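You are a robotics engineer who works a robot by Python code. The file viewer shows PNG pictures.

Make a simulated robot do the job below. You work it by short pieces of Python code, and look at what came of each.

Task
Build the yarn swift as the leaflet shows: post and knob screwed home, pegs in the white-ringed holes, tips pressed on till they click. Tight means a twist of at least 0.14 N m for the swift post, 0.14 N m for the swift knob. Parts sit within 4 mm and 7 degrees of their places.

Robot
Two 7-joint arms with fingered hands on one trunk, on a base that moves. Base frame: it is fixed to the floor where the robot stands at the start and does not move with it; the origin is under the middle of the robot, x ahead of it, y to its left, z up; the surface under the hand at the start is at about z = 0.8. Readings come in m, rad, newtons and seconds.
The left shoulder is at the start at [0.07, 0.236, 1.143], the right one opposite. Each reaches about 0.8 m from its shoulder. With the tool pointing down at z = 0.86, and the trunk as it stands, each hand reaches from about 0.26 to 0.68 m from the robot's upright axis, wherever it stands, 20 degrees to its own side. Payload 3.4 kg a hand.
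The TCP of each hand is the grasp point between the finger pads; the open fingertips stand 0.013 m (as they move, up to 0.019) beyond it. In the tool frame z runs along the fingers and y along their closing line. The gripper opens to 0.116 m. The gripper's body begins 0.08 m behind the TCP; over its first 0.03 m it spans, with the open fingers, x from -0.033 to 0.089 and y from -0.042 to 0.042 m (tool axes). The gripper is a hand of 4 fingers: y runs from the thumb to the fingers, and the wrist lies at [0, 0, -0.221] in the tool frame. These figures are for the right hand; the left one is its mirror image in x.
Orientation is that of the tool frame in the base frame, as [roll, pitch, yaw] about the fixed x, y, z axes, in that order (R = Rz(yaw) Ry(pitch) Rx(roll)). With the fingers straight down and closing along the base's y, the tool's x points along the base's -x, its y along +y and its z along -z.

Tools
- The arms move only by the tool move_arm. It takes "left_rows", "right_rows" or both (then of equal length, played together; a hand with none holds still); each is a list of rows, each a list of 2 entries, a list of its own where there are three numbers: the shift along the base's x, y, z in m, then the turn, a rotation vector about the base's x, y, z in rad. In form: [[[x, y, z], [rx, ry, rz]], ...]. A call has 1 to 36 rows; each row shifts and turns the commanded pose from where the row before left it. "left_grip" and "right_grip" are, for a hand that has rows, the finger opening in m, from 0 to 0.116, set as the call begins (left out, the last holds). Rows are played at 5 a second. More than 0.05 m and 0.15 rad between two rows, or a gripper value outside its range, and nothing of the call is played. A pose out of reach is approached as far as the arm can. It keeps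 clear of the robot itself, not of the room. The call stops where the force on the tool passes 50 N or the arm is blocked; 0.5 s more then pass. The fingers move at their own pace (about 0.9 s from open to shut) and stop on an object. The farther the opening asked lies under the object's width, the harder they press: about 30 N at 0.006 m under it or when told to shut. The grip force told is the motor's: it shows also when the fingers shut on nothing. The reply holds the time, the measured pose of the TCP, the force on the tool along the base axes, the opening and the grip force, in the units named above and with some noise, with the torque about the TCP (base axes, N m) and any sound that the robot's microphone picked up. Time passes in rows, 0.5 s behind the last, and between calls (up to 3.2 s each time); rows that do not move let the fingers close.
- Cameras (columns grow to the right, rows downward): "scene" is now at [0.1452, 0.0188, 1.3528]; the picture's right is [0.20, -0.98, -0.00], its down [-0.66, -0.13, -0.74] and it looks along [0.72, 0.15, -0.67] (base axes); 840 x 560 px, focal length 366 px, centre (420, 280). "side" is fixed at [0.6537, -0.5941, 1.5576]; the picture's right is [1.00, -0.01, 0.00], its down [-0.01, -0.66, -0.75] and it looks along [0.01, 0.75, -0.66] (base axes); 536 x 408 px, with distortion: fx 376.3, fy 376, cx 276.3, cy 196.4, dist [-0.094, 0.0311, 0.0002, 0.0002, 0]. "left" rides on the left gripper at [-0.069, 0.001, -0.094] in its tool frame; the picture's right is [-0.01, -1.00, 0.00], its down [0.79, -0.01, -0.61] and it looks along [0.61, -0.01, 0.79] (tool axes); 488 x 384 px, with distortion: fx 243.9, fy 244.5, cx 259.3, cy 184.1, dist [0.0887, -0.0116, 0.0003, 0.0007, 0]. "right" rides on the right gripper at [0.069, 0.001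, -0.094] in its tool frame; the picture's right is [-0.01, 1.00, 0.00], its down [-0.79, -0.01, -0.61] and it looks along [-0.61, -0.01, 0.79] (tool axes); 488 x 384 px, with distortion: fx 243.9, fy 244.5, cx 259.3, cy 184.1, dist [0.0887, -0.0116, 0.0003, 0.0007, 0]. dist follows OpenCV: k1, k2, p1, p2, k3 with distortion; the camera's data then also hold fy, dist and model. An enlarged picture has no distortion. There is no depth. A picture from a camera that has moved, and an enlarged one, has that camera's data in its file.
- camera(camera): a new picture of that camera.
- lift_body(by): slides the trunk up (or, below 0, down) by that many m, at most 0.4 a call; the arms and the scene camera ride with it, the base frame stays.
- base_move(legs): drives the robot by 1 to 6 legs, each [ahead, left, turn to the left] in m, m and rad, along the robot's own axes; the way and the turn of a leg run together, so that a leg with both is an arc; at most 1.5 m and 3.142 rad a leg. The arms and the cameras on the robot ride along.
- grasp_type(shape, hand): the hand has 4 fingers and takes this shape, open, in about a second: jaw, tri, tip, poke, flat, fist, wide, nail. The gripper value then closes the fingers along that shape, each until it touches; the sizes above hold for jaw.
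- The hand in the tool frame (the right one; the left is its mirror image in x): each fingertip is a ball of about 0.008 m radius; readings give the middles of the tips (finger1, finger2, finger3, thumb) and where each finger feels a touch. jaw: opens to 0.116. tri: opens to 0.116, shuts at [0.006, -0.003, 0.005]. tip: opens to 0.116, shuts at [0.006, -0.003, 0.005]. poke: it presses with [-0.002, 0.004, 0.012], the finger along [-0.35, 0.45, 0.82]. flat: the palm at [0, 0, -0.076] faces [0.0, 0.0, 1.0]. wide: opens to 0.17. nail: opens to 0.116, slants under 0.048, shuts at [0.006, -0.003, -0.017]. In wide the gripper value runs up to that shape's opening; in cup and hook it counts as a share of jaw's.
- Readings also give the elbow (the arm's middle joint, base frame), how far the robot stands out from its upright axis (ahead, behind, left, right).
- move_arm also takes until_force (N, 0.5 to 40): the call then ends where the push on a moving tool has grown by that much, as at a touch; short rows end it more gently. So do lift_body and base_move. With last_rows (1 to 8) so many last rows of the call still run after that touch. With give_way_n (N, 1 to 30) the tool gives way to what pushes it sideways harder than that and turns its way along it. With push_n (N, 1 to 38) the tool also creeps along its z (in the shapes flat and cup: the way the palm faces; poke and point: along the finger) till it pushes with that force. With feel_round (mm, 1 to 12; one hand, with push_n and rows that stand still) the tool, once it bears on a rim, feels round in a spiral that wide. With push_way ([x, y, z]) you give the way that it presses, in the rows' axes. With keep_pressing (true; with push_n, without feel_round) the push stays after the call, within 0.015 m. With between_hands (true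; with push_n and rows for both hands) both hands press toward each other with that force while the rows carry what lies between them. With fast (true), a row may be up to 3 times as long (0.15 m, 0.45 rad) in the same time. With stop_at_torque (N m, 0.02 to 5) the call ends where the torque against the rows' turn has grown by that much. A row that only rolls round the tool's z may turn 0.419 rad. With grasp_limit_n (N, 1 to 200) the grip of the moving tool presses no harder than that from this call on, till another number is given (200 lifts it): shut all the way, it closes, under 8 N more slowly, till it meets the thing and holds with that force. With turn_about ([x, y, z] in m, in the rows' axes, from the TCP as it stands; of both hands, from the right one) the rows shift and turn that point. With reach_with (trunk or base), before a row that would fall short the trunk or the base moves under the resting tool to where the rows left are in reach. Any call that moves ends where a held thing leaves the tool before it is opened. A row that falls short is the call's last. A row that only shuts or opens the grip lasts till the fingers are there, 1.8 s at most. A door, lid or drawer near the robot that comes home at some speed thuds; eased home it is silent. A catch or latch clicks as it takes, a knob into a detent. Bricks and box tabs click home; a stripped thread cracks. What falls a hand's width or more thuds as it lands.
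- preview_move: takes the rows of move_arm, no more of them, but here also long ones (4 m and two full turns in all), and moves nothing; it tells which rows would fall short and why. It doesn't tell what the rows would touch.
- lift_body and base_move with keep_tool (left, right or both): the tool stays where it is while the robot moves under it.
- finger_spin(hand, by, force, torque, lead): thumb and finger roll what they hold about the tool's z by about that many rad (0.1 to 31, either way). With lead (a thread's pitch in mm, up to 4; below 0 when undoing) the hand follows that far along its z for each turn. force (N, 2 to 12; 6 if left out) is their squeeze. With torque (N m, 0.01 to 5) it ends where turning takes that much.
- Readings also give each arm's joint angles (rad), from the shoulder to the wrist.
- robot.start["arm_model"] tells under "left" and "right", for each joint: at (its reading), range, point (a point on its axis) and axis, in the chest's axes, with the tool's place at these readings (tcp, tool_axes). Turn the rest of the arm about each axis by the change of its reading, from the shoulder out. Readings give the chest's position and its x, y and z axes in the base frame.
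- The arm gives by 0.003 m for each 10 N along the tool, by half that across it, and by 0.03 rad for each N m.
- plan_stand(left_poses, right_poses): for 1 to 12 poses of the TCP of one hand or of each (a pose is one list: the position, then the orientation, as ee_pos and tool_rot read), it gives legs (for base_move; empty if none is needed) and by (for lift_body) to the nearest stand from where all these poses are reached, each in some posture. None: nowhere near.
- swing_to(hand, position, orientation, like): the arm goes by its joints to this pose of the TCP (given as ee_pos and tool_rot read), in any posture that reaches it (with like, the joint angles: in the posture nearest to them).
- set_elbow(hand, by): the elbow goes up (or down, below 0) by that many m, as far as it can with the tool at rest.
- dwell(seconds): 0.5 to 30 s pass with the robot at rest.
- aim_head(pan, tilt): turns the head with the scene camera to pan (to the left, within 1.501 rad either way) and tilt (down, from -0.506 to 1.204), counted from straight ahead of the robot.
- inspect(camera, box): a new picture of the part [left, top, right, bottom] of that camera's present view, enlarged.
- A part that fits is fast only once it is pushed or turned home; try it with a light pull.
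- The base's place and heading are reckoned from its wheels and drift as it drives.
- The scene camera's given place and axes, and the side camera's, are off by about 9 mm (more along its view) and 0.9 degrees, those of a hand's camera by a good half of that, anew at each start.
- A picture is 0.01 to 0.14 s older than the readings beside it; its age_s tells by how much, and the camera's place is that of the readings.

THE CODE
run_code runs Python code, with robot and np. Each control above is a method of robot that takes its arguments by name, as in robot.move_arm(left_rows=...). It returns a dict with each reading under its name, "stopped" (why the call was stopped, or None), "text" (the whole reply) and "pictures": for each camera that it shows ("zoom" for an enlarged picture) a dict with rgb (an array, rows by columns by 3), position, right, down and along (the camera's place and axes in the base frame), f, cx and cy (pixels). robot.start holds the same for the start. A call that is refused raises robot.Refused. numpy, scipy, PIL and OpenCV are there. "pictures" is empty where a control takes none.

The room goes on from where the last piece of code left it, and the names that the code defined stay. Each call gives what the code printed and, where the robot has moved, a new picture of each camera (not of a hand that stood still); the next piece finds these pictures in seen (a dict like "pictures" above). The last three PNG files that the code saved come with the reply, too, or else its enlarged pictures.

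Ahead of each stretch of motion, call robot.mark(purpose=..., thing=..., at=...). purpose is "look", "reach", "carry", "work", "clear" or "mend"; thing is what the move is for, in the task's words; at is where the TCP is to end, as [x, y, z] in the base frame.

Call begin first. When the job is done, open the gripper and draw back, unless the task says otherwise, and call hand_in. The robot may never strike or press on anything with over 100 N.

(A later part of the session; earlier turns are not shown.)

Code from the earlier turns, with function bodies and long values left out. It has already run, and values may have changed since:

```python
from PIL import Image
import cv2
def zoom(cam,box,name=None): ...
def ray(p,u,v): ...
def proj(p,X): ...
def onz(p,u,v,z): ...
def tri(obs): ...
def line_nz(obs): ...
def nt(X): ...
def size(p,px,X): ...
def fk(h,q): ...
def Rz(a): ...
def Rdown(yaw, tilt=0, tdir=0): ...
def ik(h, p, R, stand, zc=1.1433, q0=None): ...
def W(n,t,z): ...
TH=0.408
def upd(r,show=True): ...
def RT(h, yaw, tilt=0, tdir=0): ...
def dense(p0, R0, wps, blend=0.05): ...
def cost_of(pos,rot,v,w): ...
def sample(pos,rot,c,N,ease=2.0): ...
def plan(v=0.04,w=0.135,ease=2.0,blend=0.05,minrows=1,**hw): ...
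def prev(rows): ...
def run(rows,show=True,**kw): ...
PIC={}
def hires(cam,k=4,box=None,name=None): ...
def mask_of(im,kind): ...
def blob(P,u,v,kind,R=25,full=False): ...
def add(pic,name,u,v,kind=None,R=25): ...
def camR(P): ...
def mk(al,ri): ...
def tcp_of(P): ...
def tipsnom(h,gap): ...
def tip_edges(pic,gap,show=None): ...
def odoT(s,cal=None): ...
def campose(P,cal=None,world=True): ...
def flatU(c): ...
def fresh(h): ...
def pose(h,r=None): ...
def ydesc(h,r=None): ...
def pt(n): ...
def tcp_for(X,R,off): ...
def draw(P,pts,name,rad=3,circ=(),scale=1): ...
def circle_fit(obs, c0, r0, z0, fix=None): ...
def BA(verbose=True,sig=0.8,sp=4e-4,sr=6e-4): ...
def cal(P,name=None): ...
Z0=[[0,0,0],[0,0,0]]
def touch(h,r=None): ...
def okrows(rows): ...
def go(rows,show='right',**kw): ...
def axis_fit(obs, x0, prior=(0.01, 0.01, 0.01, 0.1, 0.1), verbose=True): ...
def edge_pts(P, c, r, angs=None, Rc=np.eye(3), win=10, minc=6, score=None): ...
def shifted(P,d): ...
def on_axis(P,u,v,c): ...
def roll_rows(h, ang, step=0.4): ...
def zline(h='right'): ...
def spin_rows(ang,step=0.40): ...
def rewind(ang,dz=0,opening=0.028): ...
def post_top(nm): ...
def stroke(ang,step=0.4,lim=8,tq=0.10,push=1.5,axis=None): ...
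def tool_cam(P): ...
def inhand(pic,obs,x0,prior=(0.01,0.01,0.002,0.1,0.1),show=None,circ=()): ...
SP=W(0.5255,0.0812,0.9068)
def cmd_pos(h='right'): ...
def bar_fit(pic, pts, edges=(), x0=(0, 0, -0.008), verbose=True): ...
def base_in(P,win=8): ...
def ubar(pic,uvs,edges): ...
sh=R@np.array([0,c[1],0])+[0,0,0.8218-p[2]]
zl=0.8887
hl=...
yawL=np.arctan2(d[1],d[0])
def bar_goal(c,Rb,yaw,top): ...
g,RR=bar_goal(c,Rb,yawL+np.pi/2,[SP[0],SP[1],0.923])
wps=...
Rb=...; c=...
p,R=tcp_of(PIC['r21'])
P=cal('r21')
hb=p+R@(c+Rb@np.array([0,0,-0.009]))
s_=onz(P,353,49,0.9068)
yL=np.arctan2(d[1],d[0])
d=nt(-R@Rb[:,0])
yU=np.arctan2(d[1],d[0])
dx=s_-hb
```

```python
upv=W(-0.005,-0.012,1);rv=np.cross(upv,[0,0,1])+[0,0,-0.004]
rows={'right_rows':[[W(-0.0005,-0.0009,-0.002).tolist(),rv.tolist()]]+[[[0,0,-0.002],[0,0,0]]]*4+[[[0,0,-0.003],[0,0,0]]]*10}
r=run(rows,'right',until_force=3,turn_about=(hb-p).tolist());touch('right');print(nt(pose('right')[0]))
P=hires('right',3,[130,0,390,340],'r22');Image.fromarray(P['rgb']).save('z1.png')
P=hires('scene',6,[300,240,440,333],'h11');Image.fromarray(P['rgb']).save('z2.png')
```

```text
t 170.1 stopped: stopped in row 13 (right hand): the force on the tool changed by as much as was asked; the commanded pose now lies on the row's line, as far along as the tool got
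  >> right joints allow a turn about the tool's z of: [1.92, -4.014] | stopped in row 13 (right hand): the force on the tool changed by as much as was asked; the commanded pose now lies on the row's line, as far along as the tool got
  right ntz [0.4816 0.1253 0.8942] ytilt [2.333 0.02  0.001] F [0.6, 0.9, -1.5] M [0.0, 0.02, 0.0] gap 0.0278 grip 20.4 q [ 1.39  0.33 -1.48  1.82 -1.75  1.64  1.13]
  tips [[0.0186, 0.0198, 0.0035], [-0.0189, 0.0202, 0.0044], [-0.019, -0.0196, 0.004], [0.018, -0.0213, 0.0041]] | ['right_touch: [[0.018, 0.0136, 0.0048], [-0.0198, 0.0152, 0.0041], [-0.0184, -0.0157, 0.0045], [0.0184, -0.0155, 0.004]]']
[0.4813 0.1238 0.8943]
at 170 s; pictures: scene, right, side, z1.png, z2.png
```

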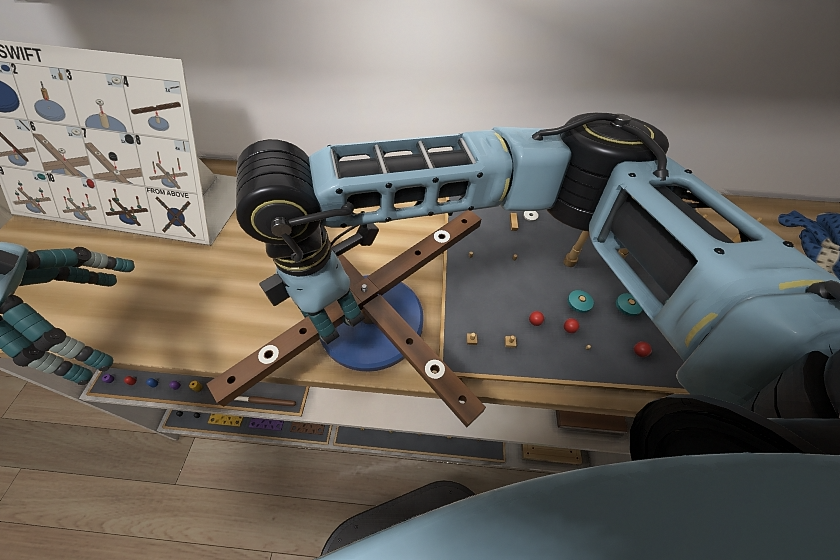

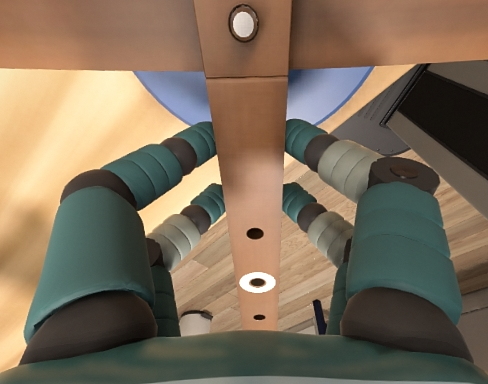

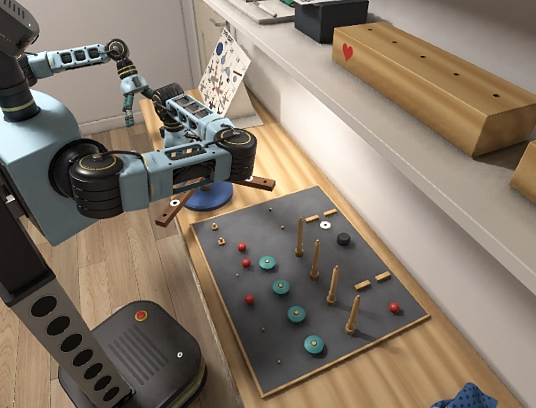

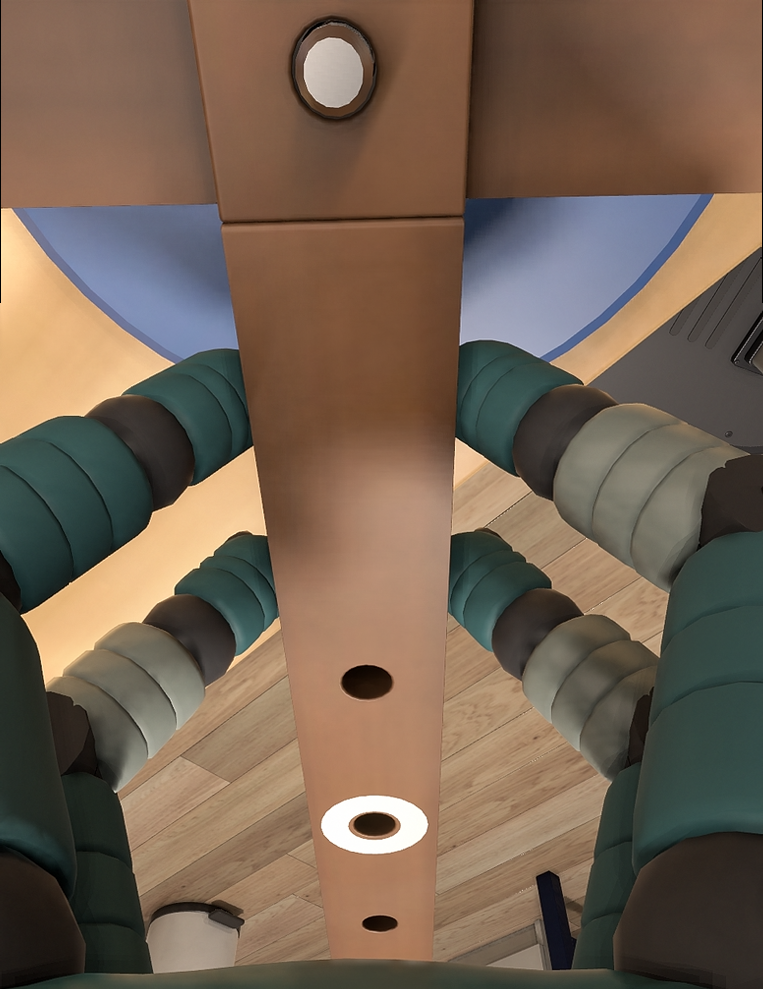

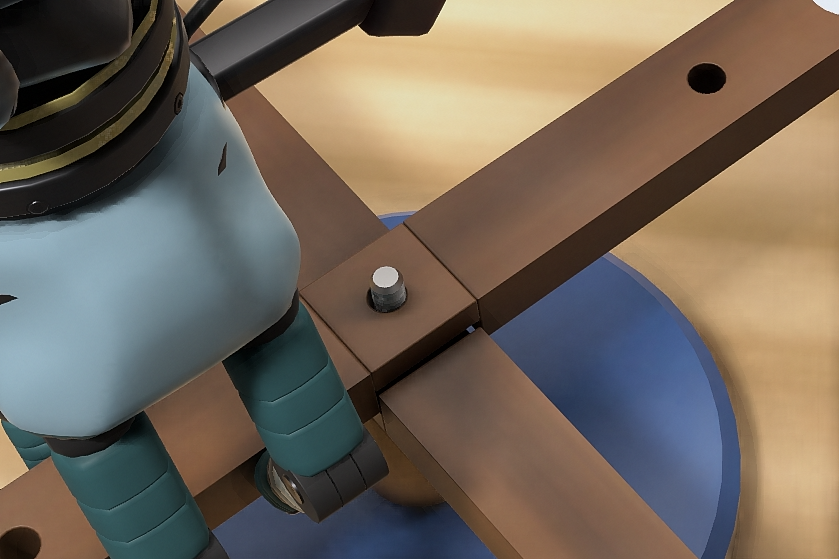

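```python
p,R=pose('right');sh=R@np.array([0,-0.001,0])
robot.mark(purpose="work",thing="upper arm",at=(p+[0,0,-0.008]).tolist())
rows={'right_rows':[[(sh+[0,0,-0.001]).tolist(),[0,0,0]]]+[[[0,0,-0.0017],[0,0,0]]]*6}
r=run(rows,'right',until_force=5);touch('right');print(nt(pose('right')[0]))
P=hires('right',3,[130,0,390,340],'r22');Image.fromarray(P['rgb']).save('z1.png')
P=hires('scene',6,[300,240,440,333],'h11');Image.fromarray(P['rgb']).save('z2.png')
```

```text
t 171.5 stopped: stopped in row 5 (right hand): the force on the tool changed by as much as was asked; the commanded pose now lies on the row's line, as far along as the tool got
  >> right joints allow a turn about the tool's z of: [1.92, -4.014] | stopped in row 5 (right hand): the force on the tool changed by as much as was asked; the commanded pose now lies on the row's line, as far along as the tool got
  right ntz [0.4819 0.1262 0.8929] ytilt [ 2.331  0.022 -0.005] F [-0.6, -0.2, 1.4] M [-0.06, 0.0, -0.02] gap 0.0282 grip 20.3 q [ 1.39  0.32 -1.49  1.81 -1.75  1.65  1.13]
  tips [[0.0186, 0.0198, 0.0035], [-0.0189, 0.0202, 0.0044], [-0.019, -0.0196, 0.004], [0.0188, -0.0196, 0.003]] | ['right_touch: [[0.0191, 0.0137, 0.004], [-0.0192, 0.0152, 0.0038], [-0.0195, -0.0154, 0.0036], [0.0178, -0.0161, 0.0028]]']
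[0.4828 0.1254 0.8935]
at 172 s; pictures: scene, side, z1.png, z2.png
```

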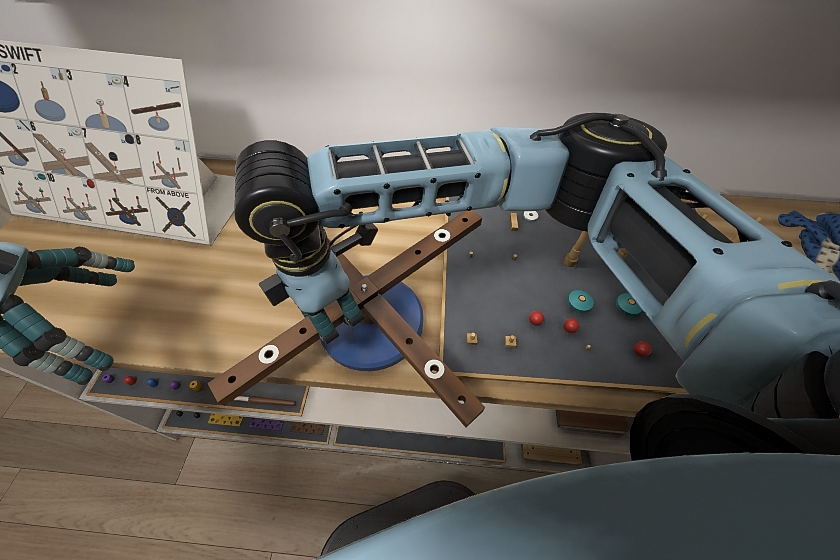

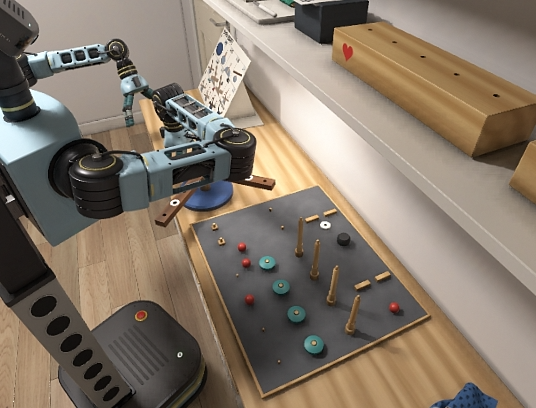

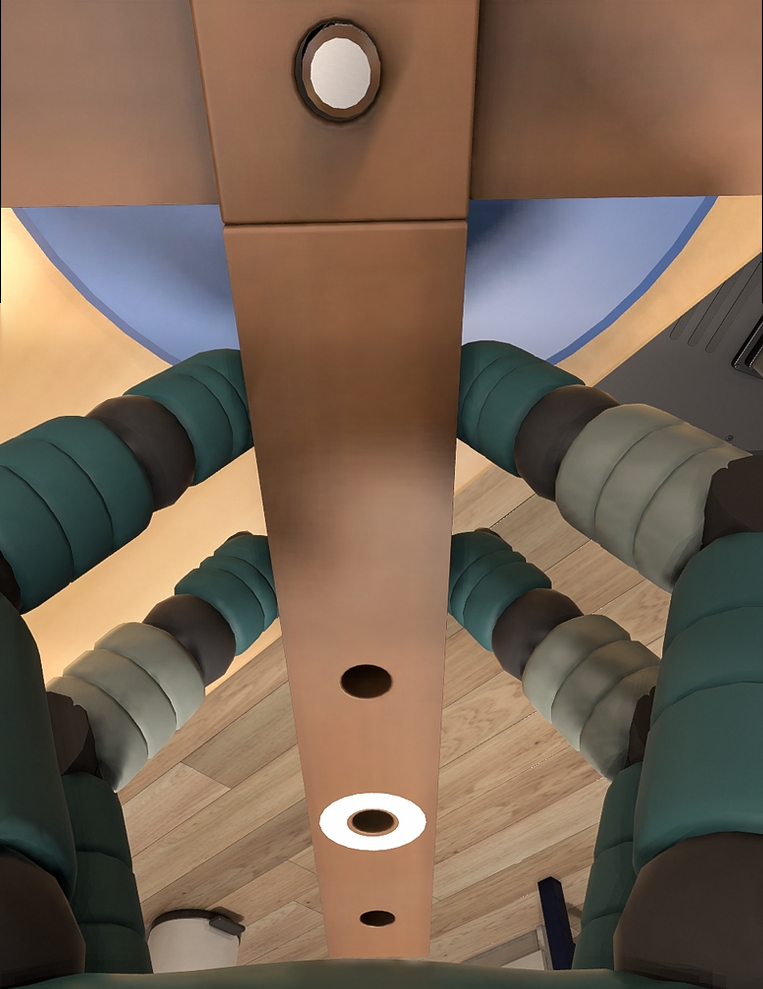

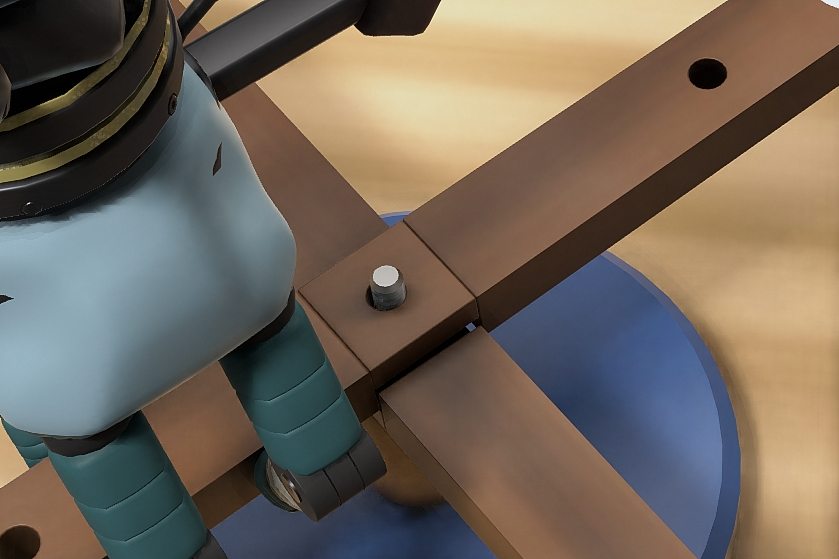

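```python
p,R=pose('right');sh=R@np.array([0,0.0008,0]);sh[2]=0
rows={'right_rows':[[sh.tolist(),[0,0,0]]]*3+[Z0]*2+[[(-sh).tolist(),[0,0,0]]]+[Z0]*5}
r=run(rows,'right',push_n=3,push_way=[0,0,-1]);touch('right');print(nt(pose('right')[0]))
P=hires('right',3,[130,0,390,340],'r22');Image.fromarray(P['rgb']).save('z1.png')
P=hires('scene',6,[300,240,440,333],'h11');Image.fromarray(P['rgb']).save('z2.png')
```

```text
t 173.9 stopped: None
  >> right joints allow a turn about the tool's z of: [1.92, -4.014]
  right ntz [0.483  0.1236 0.8932] ytilt [ 2.333  0.022 -0.005] F [-0.5, 1.8, 1.8] M [0.0, -0.01, 0.04] gap 0.0279 grip 20.5 q [ 1.39  0.33 -1.49  1.82 -1.75  1.65  1.13]
  tips [[0.0191, 0.0184, 0.0027], [-0.0189, 0.0202, 0.0044], [-0.019, -0.0196, 0.004], [0.0188, -0.0196, 0.003]] | ['right_mean force: [-0.25, 0.88, 1.24]', 'right_touch: [[0.0175, 0.0141, 0.0046], [-0.0193, 0.0151, 0.0038], [-0.0182, -0.0153, 0.004], [0.019, -0.0159, 0.0029]]']
[0.482  0.1242 0.8939]
at 174 s; pictures: scene, side, z1.png, z2.png
```

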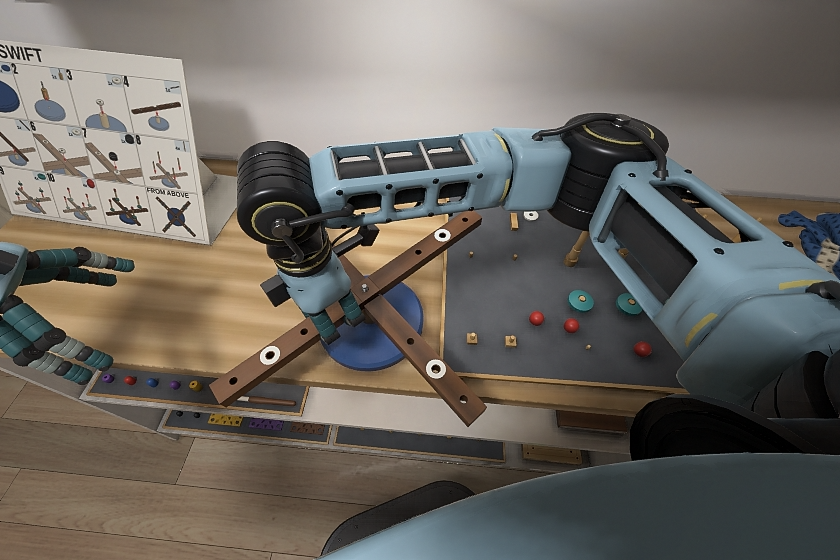

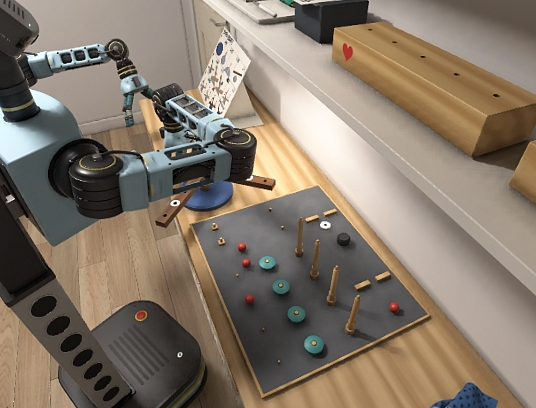

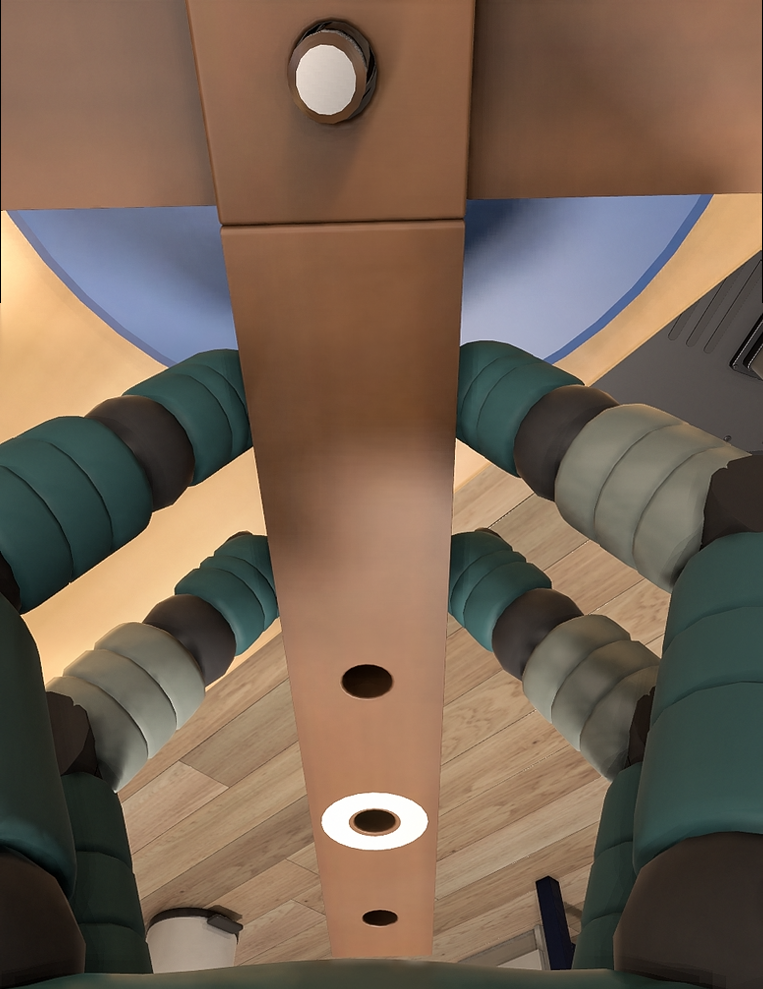

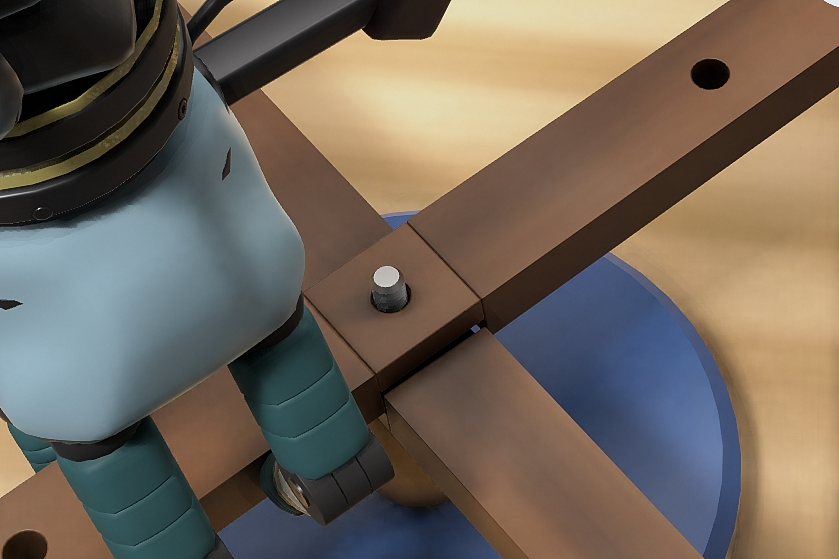

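```python
P=hires('left',6,[220,185,300,245],'l21');Image.fromarray(cv2.resize(P['rgb'][::-1,::-1],None,fx=2,fy=2,interpolation=cv2.INTER_CUBIC)).save('z1.png')
P=hires('right',6,[180,0,320,90],'r23');Image.fromarray((255*(P['rgb']/255.)**0.7).astype(np.uint8)).save('z2.png')
im=PIC['h11']['rgb'][190:450,280:540];Image.fromarray(cv2.resize((255*(im/255.)**0.6).astype(np.uint8),None,fx=4,fy=4,interpolation=cv2.INTER_CUBIC)).save('z3.png')
```

```text
at 174 s; pictures: z1.png, z2.png, z3.png
```

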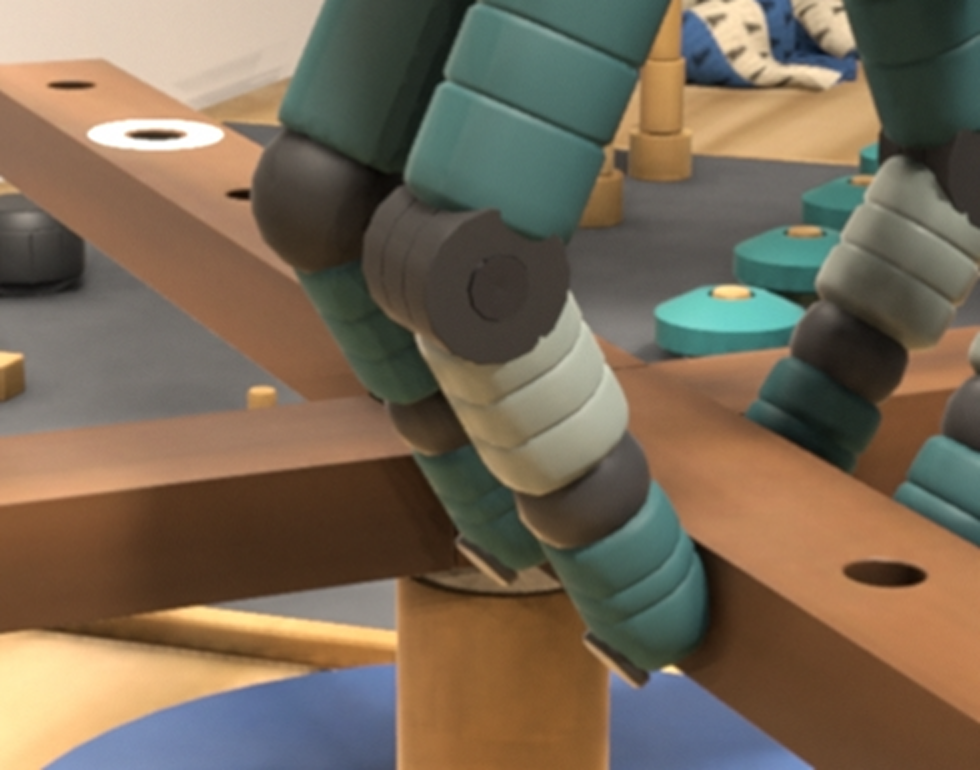

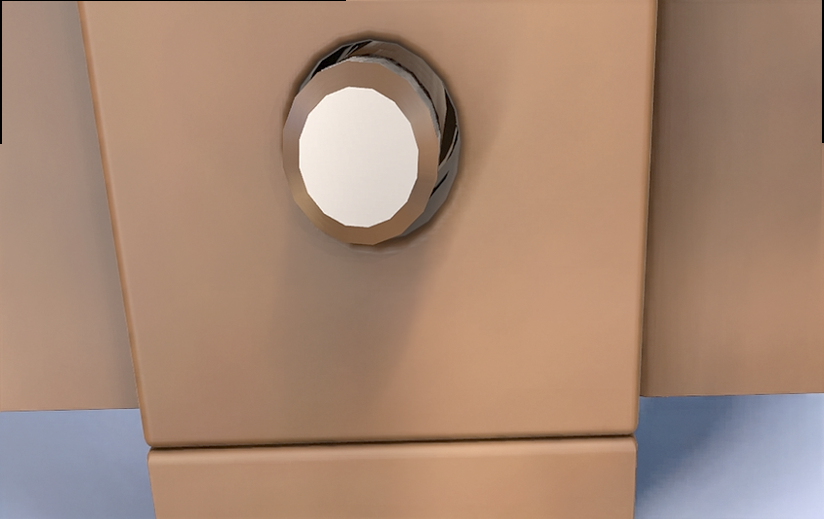

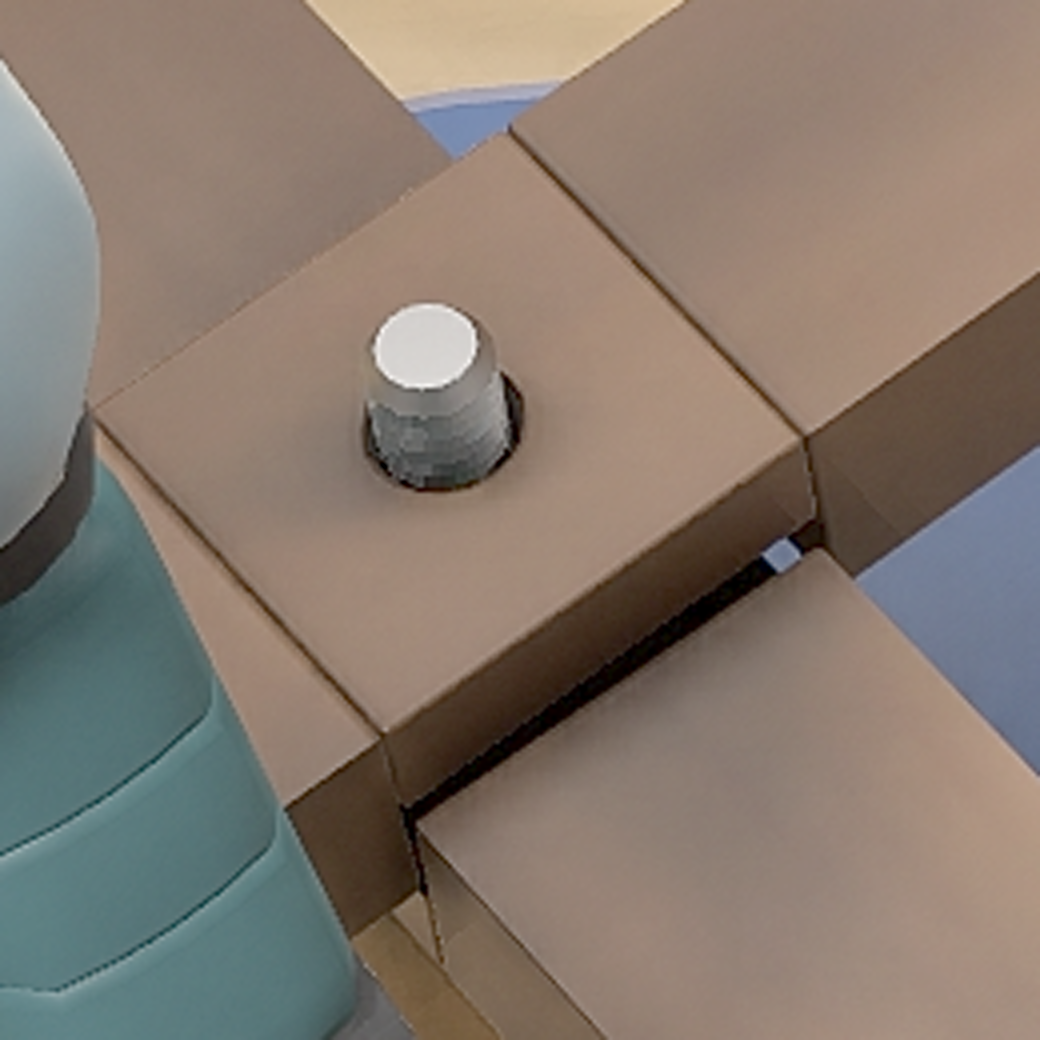

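```python
P=cal('h11');f4=lambda u,v:(280+u/4-0.375,190+v/4-0.375)
s_=onz(P,*f4(425,345),0.9068);print('spindle',nt(s_))
aL=W(np.cos(0.775),np.sin(0.775),0);aU=W(-np.sin(0.775),np.cos(0.775),0)
def lu(X): return np.round([(X-s_)@aL*1000,(X-s_)@aU*1000],1)
for z in (0.8877,0.8887,0.8897): print('lower notch',z,lu(onz(P,*f4(417,822),z)),lu(onz(P,*f4(818,547),z)))
for z in (0.896,0.897,0.898,0.899):
    print('upper top',z,[lu(onz(P,*f4(*uv),z)) for uv in [(385,735),(805,440),(510,130),(92,408),(444,425)]],'bottom',[lu(onz(P,*f4(*uv),z-0.009)) for uv in [(405,805),(815,520)]])
Pl=cal('l21');H_,W_=Pl['rgb'].shape[:2];fl=lambda u,v:(W_-1-(u/2-0.25),H_-1-(v/2-0.25))
def on_plane(P,u,v,p0,n): d=ray(P,u,v);o=np.array(P['position']);return o+d*((p0-o)@n)/(d@n)
for uv in [(410,455),(200,480),(0,505),(440,568),(0,631)]:
    X=on_plane(Pl,*fl(*uv),W(0.5256,0.0811,0)+aU*0.015,aU);print(uv,lu(X),X[2])
```

```text
spindle [0.5263 0.0818 0.9068]
lower notch 0.8877 [-15.4  14.4] [-15.4 -15.3]
lower notch 0.8887 [-16.   14.7] [-16. -15.]
lower notch 0.8897 [-16.5  14.9] [-16.5 -14.7]
upper top 0.896 [array([-14.1,  14.6]), array([-13.5, -16.6]), array([ 16.3, -16.7]), array([15.9, 14.4]), array([ 1.3, -0.9])] bottom [array([-13.6,  14. ]), array([-13.3, -16.6])]
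upper top 0.897 [array([-14.6,  14.8]), array([-14.1, -16.2]), array([ 15.6, -16.4]), array([15.3, 14.6]), array([ 0.7, -0.6])] bottom [array([-14.2,  14.3]), array([-13.9, -16.3])]
upper top 0.898 [array([-15.2,  15.1]), array([-14.7, -15.9]), array([ 15., -16.]), array([14.6, 14.9]), array([ 0.1, -0.3])] bottom [array([-14.7,  14.6]), array([-14.5, -15.9])]
upper top 0.899 [array([-15.8,  15.4]), array([-15.3, -15.5]), array([ 14.3, -15.7]), array([14. , 15.2]), array([-0.5,  0.1])] bottom [array([-15.3,  14.9]), array([-15. , -15.6])]
(410, 455) [19.5 15. ] 0.8897367269698622
(200, 480) [50.2 15. ] 0.8900528077882696
(0, 505) [77.6 15. ] 0.8901767820243328
(440, 568) [15.1 15. ] 0.8727637140965343
(0, 631) [78.7 15. ] 0.8730305383647425
at 174 s; pictures: none, as the robot has not moved
```

```python
p,R=pose('right');off=np.array([SP[0],SP[1],0.895])-p
back=(aL*0.0005).tolist()
rows={'right_rows':[Z0,Z0,[back,[0,0,0.025]],[[0,0,0],[0,0,-0.05]],[[0,0,0],[0,0,0.05]],[[0,0,0],[0,0,-0.025]]]+[Z0]*4}
r=run(rows,'right',push_n=10,push_way=[0,0,-1],turn_about=off.tolist(),right_grip=0.0,grasp_limit_n=30);touch('right');print(nt(pose('right')[0]))
P=hires('right',3,[130,0,390,340],'r22');Image.fromarray(P['rgb']).save('z1.png')
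P=hires('scene',6,[300,240,440,333],'h11');Image.fromarray(P['rgb']).save('z2.png')
```

```text
t 176.1 stopped: None
  >> right joints allow a turn about the tool's z of: [1.92, -4.014]
  right ntz [0.4819 0.1244 0.8905] ytilt [ 2.332  0.031 -0.01 ] F [-0.8, 0.3, 8.2] M [-0.2, -0.28, -0.02] gap 0.0277 grip 30.5 q [ 1.39  0.32 -1.5   1.82 -1.76  1.65  1.13]
  tips [[0.0191, 0.0184, 0.0027], [-0.0193, 0.0189, 0.0041], [-0.019, -0.0196, 0.004], [0.0198, -0.0199, 0.0026]] | ['right_mean force: [-0.75, 0.06, 8.48]', 'right_touch: [[0.0189, 0.0141, 0.003], [-0.0185, 0.015, 0.0038], [-0.0194, -0.0151, 0.0044], [0.0187, -0.0159, 0.0031]]']
[0.483  0.1248 0.8916]
at 176 s; pictures: scene, side, z1.png, z2.png
```

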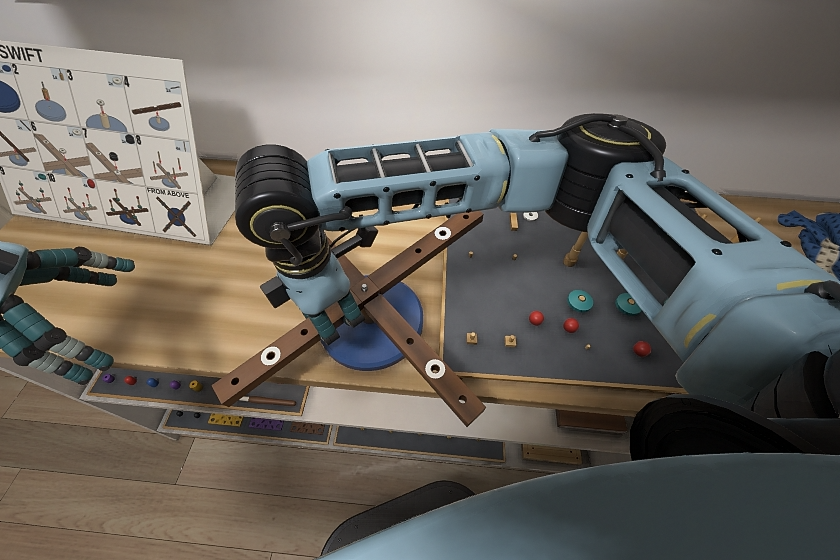

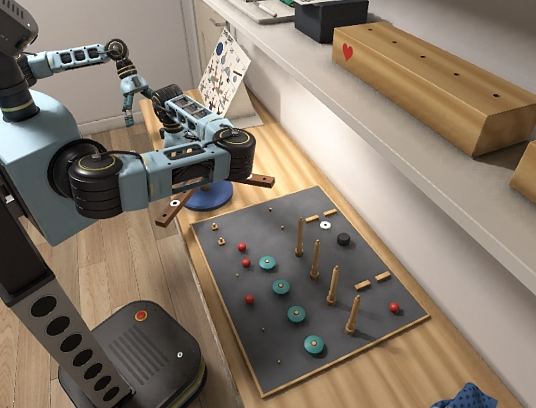

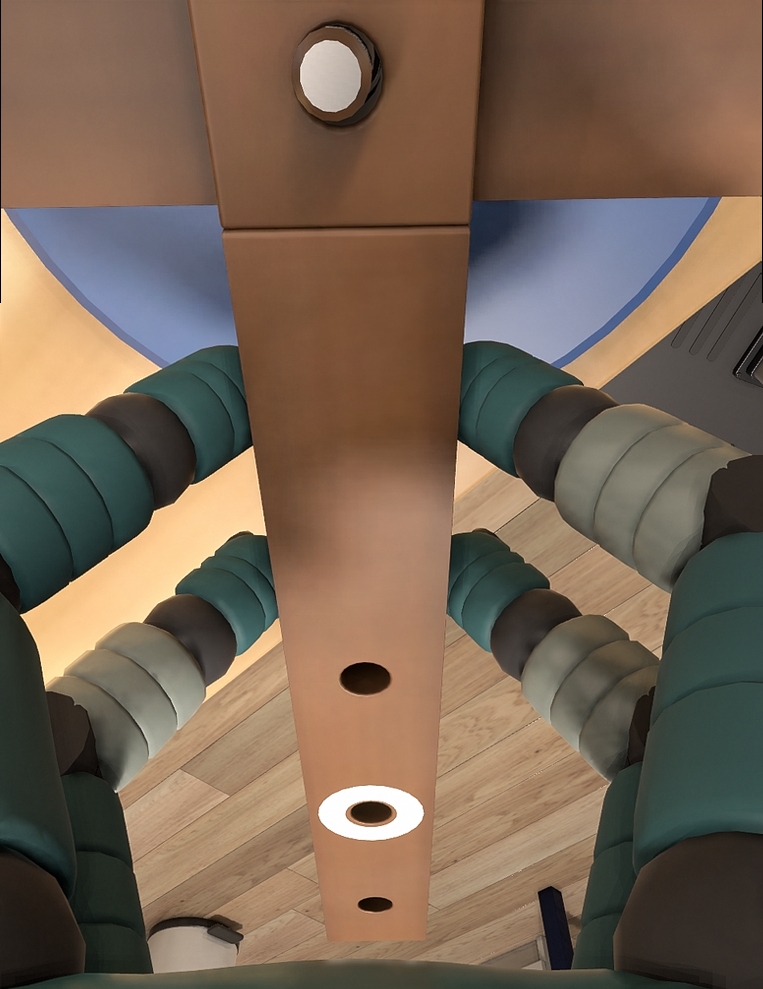

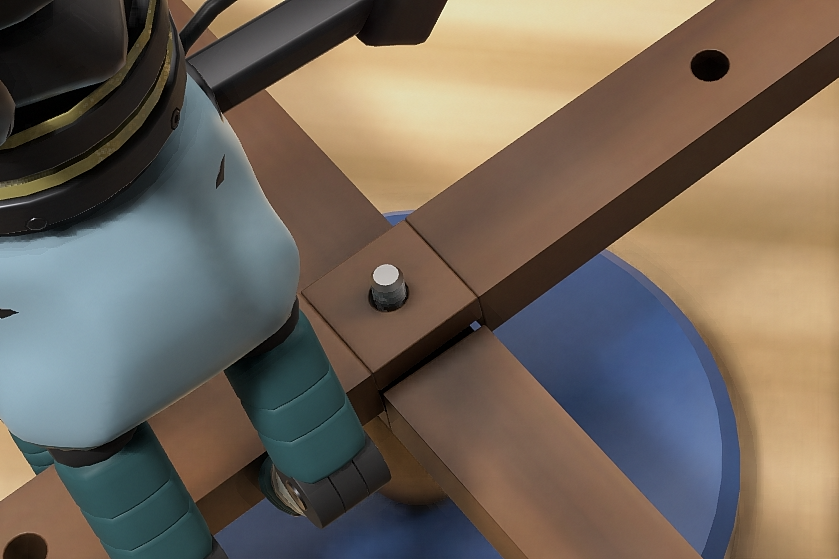

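```python
robot.mark(purpose="mend",thing="upper arm",at=(pose('right')[0]+[0,0,0.004]).tolist())
rows={'right_rows':[[[0,0,0.003],[0,0,0]],[(aL*0.0004+[0,0,0.0035]).tolist(),[0,0,0]]]}
r=run(rows,'right',right_grip=0.0,grasp_limit_n=20);touch('right');print(nt(pose('right')[0]))
P=hires('right',3,[130,0,390,340],'r22');Image.fromarray(P['rgb']).save('z1.png')
P=hires('scene',6,[300,240,440,333],'h11')
im=PIC['h11']['rgb'][190:450,280:540];Image.fromarray(cv2.resize((255*(im/255.)**0.6).astype(np.uint8),None,fx=4,fy=4,interpolation=cv2.INTER_CUBIC)).save('z3.png')
```

```text
t 177.1 stopped: None
  >> right joints allow a turn about the tool's z of: [1.92, -4.014]
  right ntz [0.4828 0.1253 0.8937] ytilt [ 2.333  0.022 -0.   ] F [-0.3, 0.1, -0.9] M [0.02, 0.09, -0.02] gap 0.0277 grip 20.5 q [ 1.39  0.33 -1.48  1.82 -1.75  1.64  1.13]
  tips [[0.0189, 0.018, 0.0038], [-0.0193, 0.0189, 0.0041], [-0.019, -0.0196, 0.004], [0.0192, -0.02, 0.0041]] | ['right_touch: [[0.0189, 0.014, 0.0034], [-0.0192, 0.0155, 0.0042], [-0.0195, -0.0146, 0.0037], [0.0188, -0.0159, 0.004]]']
[0.4818 0.1259 0.895 ]
at 177 s; pictures: scene, right, side, z1.png, z3.png
```

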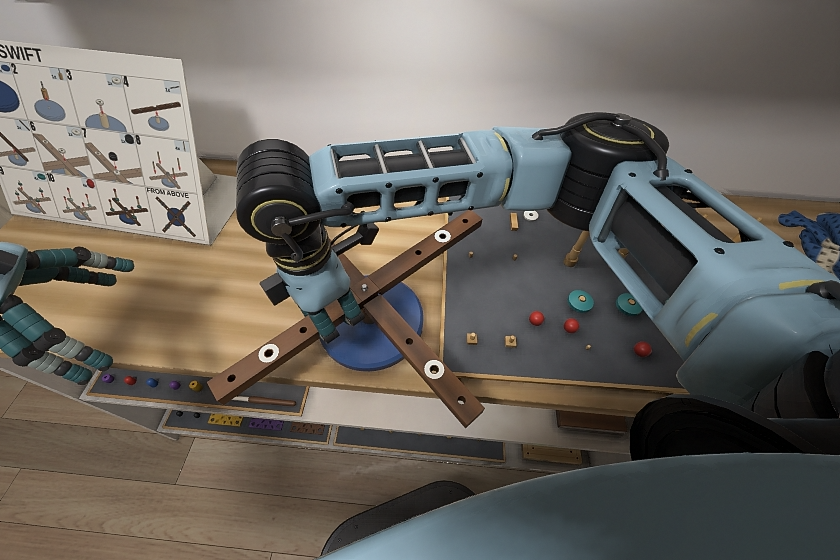

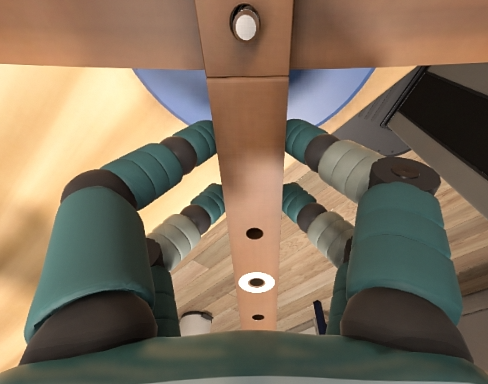

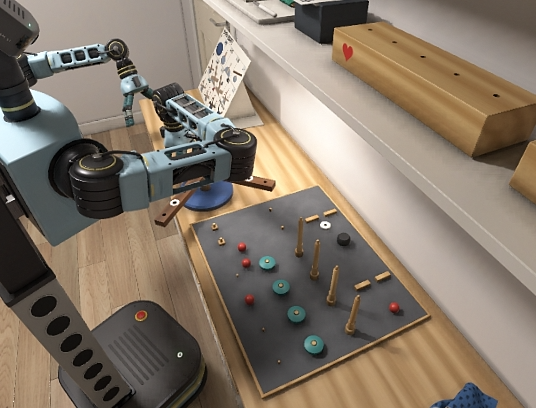

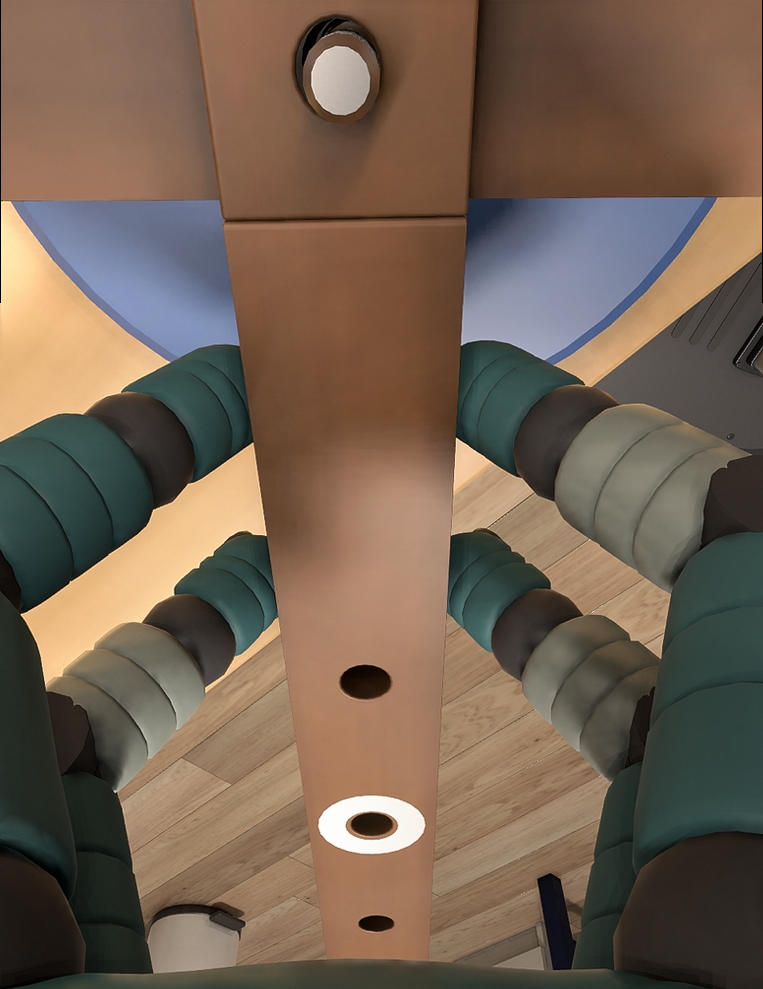

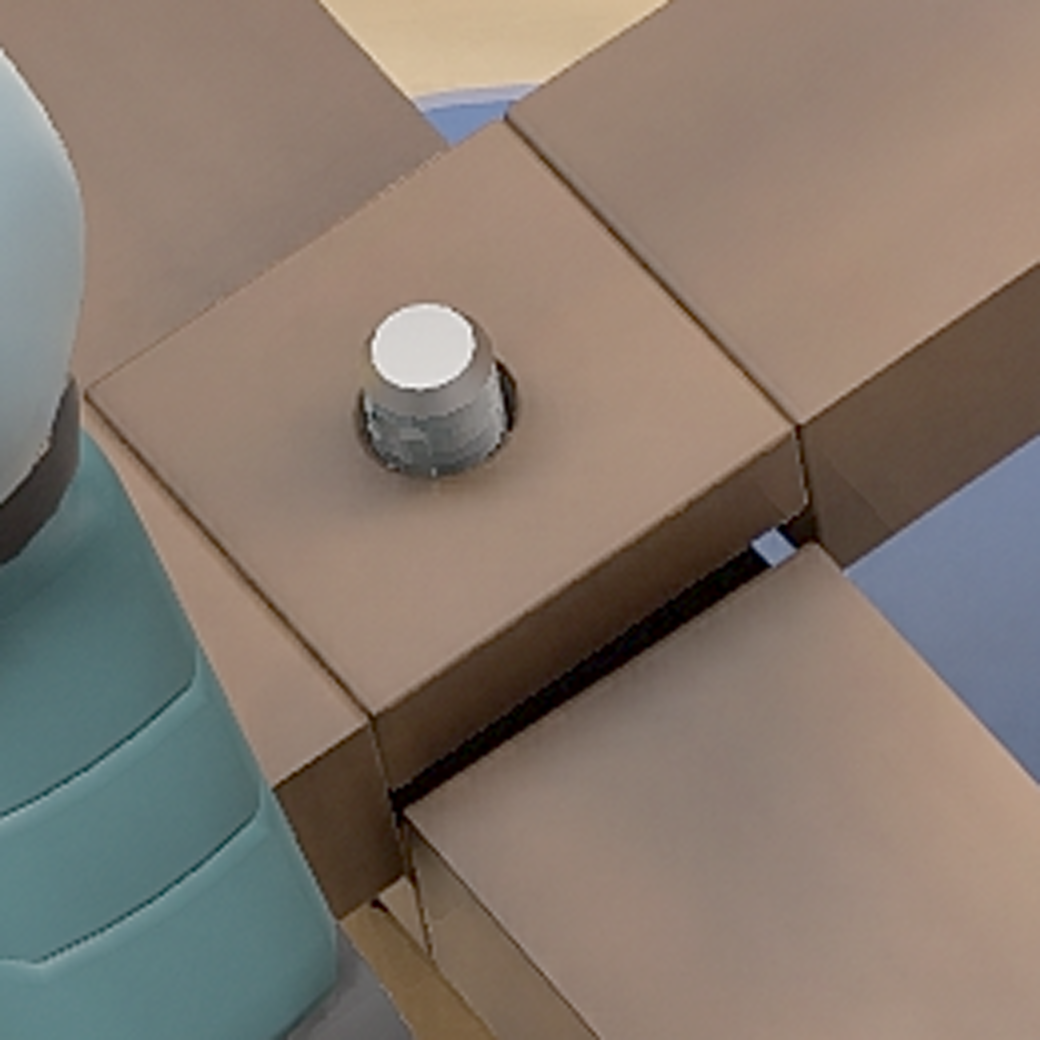

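```python
P=cal('h11');s_=onz(P,*f4(422,345),0.9068);zl=0.8897
print('lower notch',lu(onz(P,*f4(403,815),zl)),lu(onz(P,*f4(807,542),zl)))
for z in (0.899,0.8995,0.900):
    print('upper top',z,[lu(onz(P,*f4(*uv),z)) for uv in [(371,717),(798,427),(505,117),(87,394),(438,412)]],'bottom',[lu(onz(P,*f4(*uv),z-0.009)) for uv in [(389,793),(808,505)]])
P=cal('r22');s_=onz(P,340.5,80,0.9068)
print('lower edge',lu(onz(P,2,201,zl)),lu(onz(P,760,197,zl)))
print('upper line',lu(onz(P,224,220,0.8995)),lu(onz(P,467,216,0.8995)),'hole',lu(onz(P,338,66,0.8995)))
c,Rb=ubar('r22',[(338,66),(365,681),(372,824),(376,923)],[(.015,0,(224,220)),(-.015,0,(467,216)),(.015,0,(327,955)),(-.015,0,(430,955))])
p,R=tcp_of(PIC['r22']);print('up',(R@Rb[:,2])@aL,(R@Rb[:,2])@aU,'top z',(p+R@c)[2])
```

```text
lower notch [-15.7  15.1] [-15.9 -14.5]
upper top 0.899 [array([-14.4,  15.1]), array([-14.4, -15.9]), array([ 15.2, -16.2]), array([14.9, 14.7]), array([ 0.3, -0.3])] bottom [array([-14.1,  15. ]), array([-14. , -16.1])]
upper top 0.8995 [array([-14.7,  15.3]), array([-14.7, -15.7]), array([ 14.9, -16. ]), array([14.6, 14.8]), array([ 0. , -0.2])] bottom [array([-14.4,  15.1]), array([-14.3, -15.9])]
upper top 0.9 [array([-14.9,  15.4]), array([-14.9, -15.6]), array([ 14.5, -15.8]), array([14.3, 15. ]), array([-0.3, -0. ])] bottom [array([-14.7,  15.2]), array([-14.6, -15.7])]
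lower edge [46.6 14. ] [-53.8  15.9]
upper line [15.4 14.8] [-14.2  15. ] hole [ 0.6 -0.7]
 bar top centre in tool [ 0.0624 -0.001  -0.0033] rot (flipped frame) [-0.044  -0.0008  0.0093] res px 0.7
up 0.02858302610987678 0.015901397768580336 top z 0.899259944444084
at 177 s; pictures: none, as the robot has not moved
```

```python
p,R=pose('right');off=np.array([SP[0],SP[1],0.89])-p
rows={'right_rows':[[(-aL*0.0007+aU*0.0008+[0,0,0.0003]).tolist(),[0,0,-0.011]],Z0]+[[[0,0,-0.001],[0,0,0]]]*3+[[[0,0,-0.002],[0,0,0]]]*5}
robot.mark(purpose="work",thing="upper arm",at=(p+[0,0,-0.01]).tolist())
r=run(rows,'right',until_force=4,turn_about=off.tolist());touch('right');print(nt(pose('right')[0]))
P=hires('right',3,[130,0,390,340],'r22');Image.fromarray(P['rgb']).save('z1.png')
P=hires('scene',6,[300,240,440,333],'h11')
im=PIC['h11']['rgb'][190:450,280:540];Image.fromarray(cv2.resize((255*(im/255.)**0.6).astype(np.uint8),None,fx=4,fy=4,interpolation=cv2.INTER_CUBIC)).save('z3.png')
```

```text
t 179.2 stopped: stopped in row 8 (right hand): the force on the tool changed by as much as was asked; the commanded pose now lies on the row's line, as far along as the tool got
  >> right joints allow a turn about the tool's z of: [1.92, -4.014] | stopped in row 8 (right hand): the force on the tool changed by as much as was asked; the commanded pose now lies on the row's line, as far along as the tool got
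  right ntz [0.4813 0.1251 0.891 ] ytilt [ 2.324  0.021 -0.005] F [0.6, -0.1, -2.6] M [0.09, 0.12, 0.01] gap 0.0278 grip 20.1 q [ 1.39  0.32 -1.49  1.82 -1.76  1.64  1.14]
  tips [[0.0189, 0.018, 0.0038], [-0.0183, 0.0204, 0.004], [-0.019, -0.0196, 0.004], [0.0192, -0.02, 0.0041]] | ['right_touch: [[0.0192, 0.0145, 0.0041], [-0.0191, 0.0151, 0.0041], [-0.0186, -0.0144, 0.0047], [0.0193, -0.0159, 0.0031]]']
[0.4817 0.125  0.8908]
at 179 s; pictures: scene, right, side, z1.png, z3.png
```

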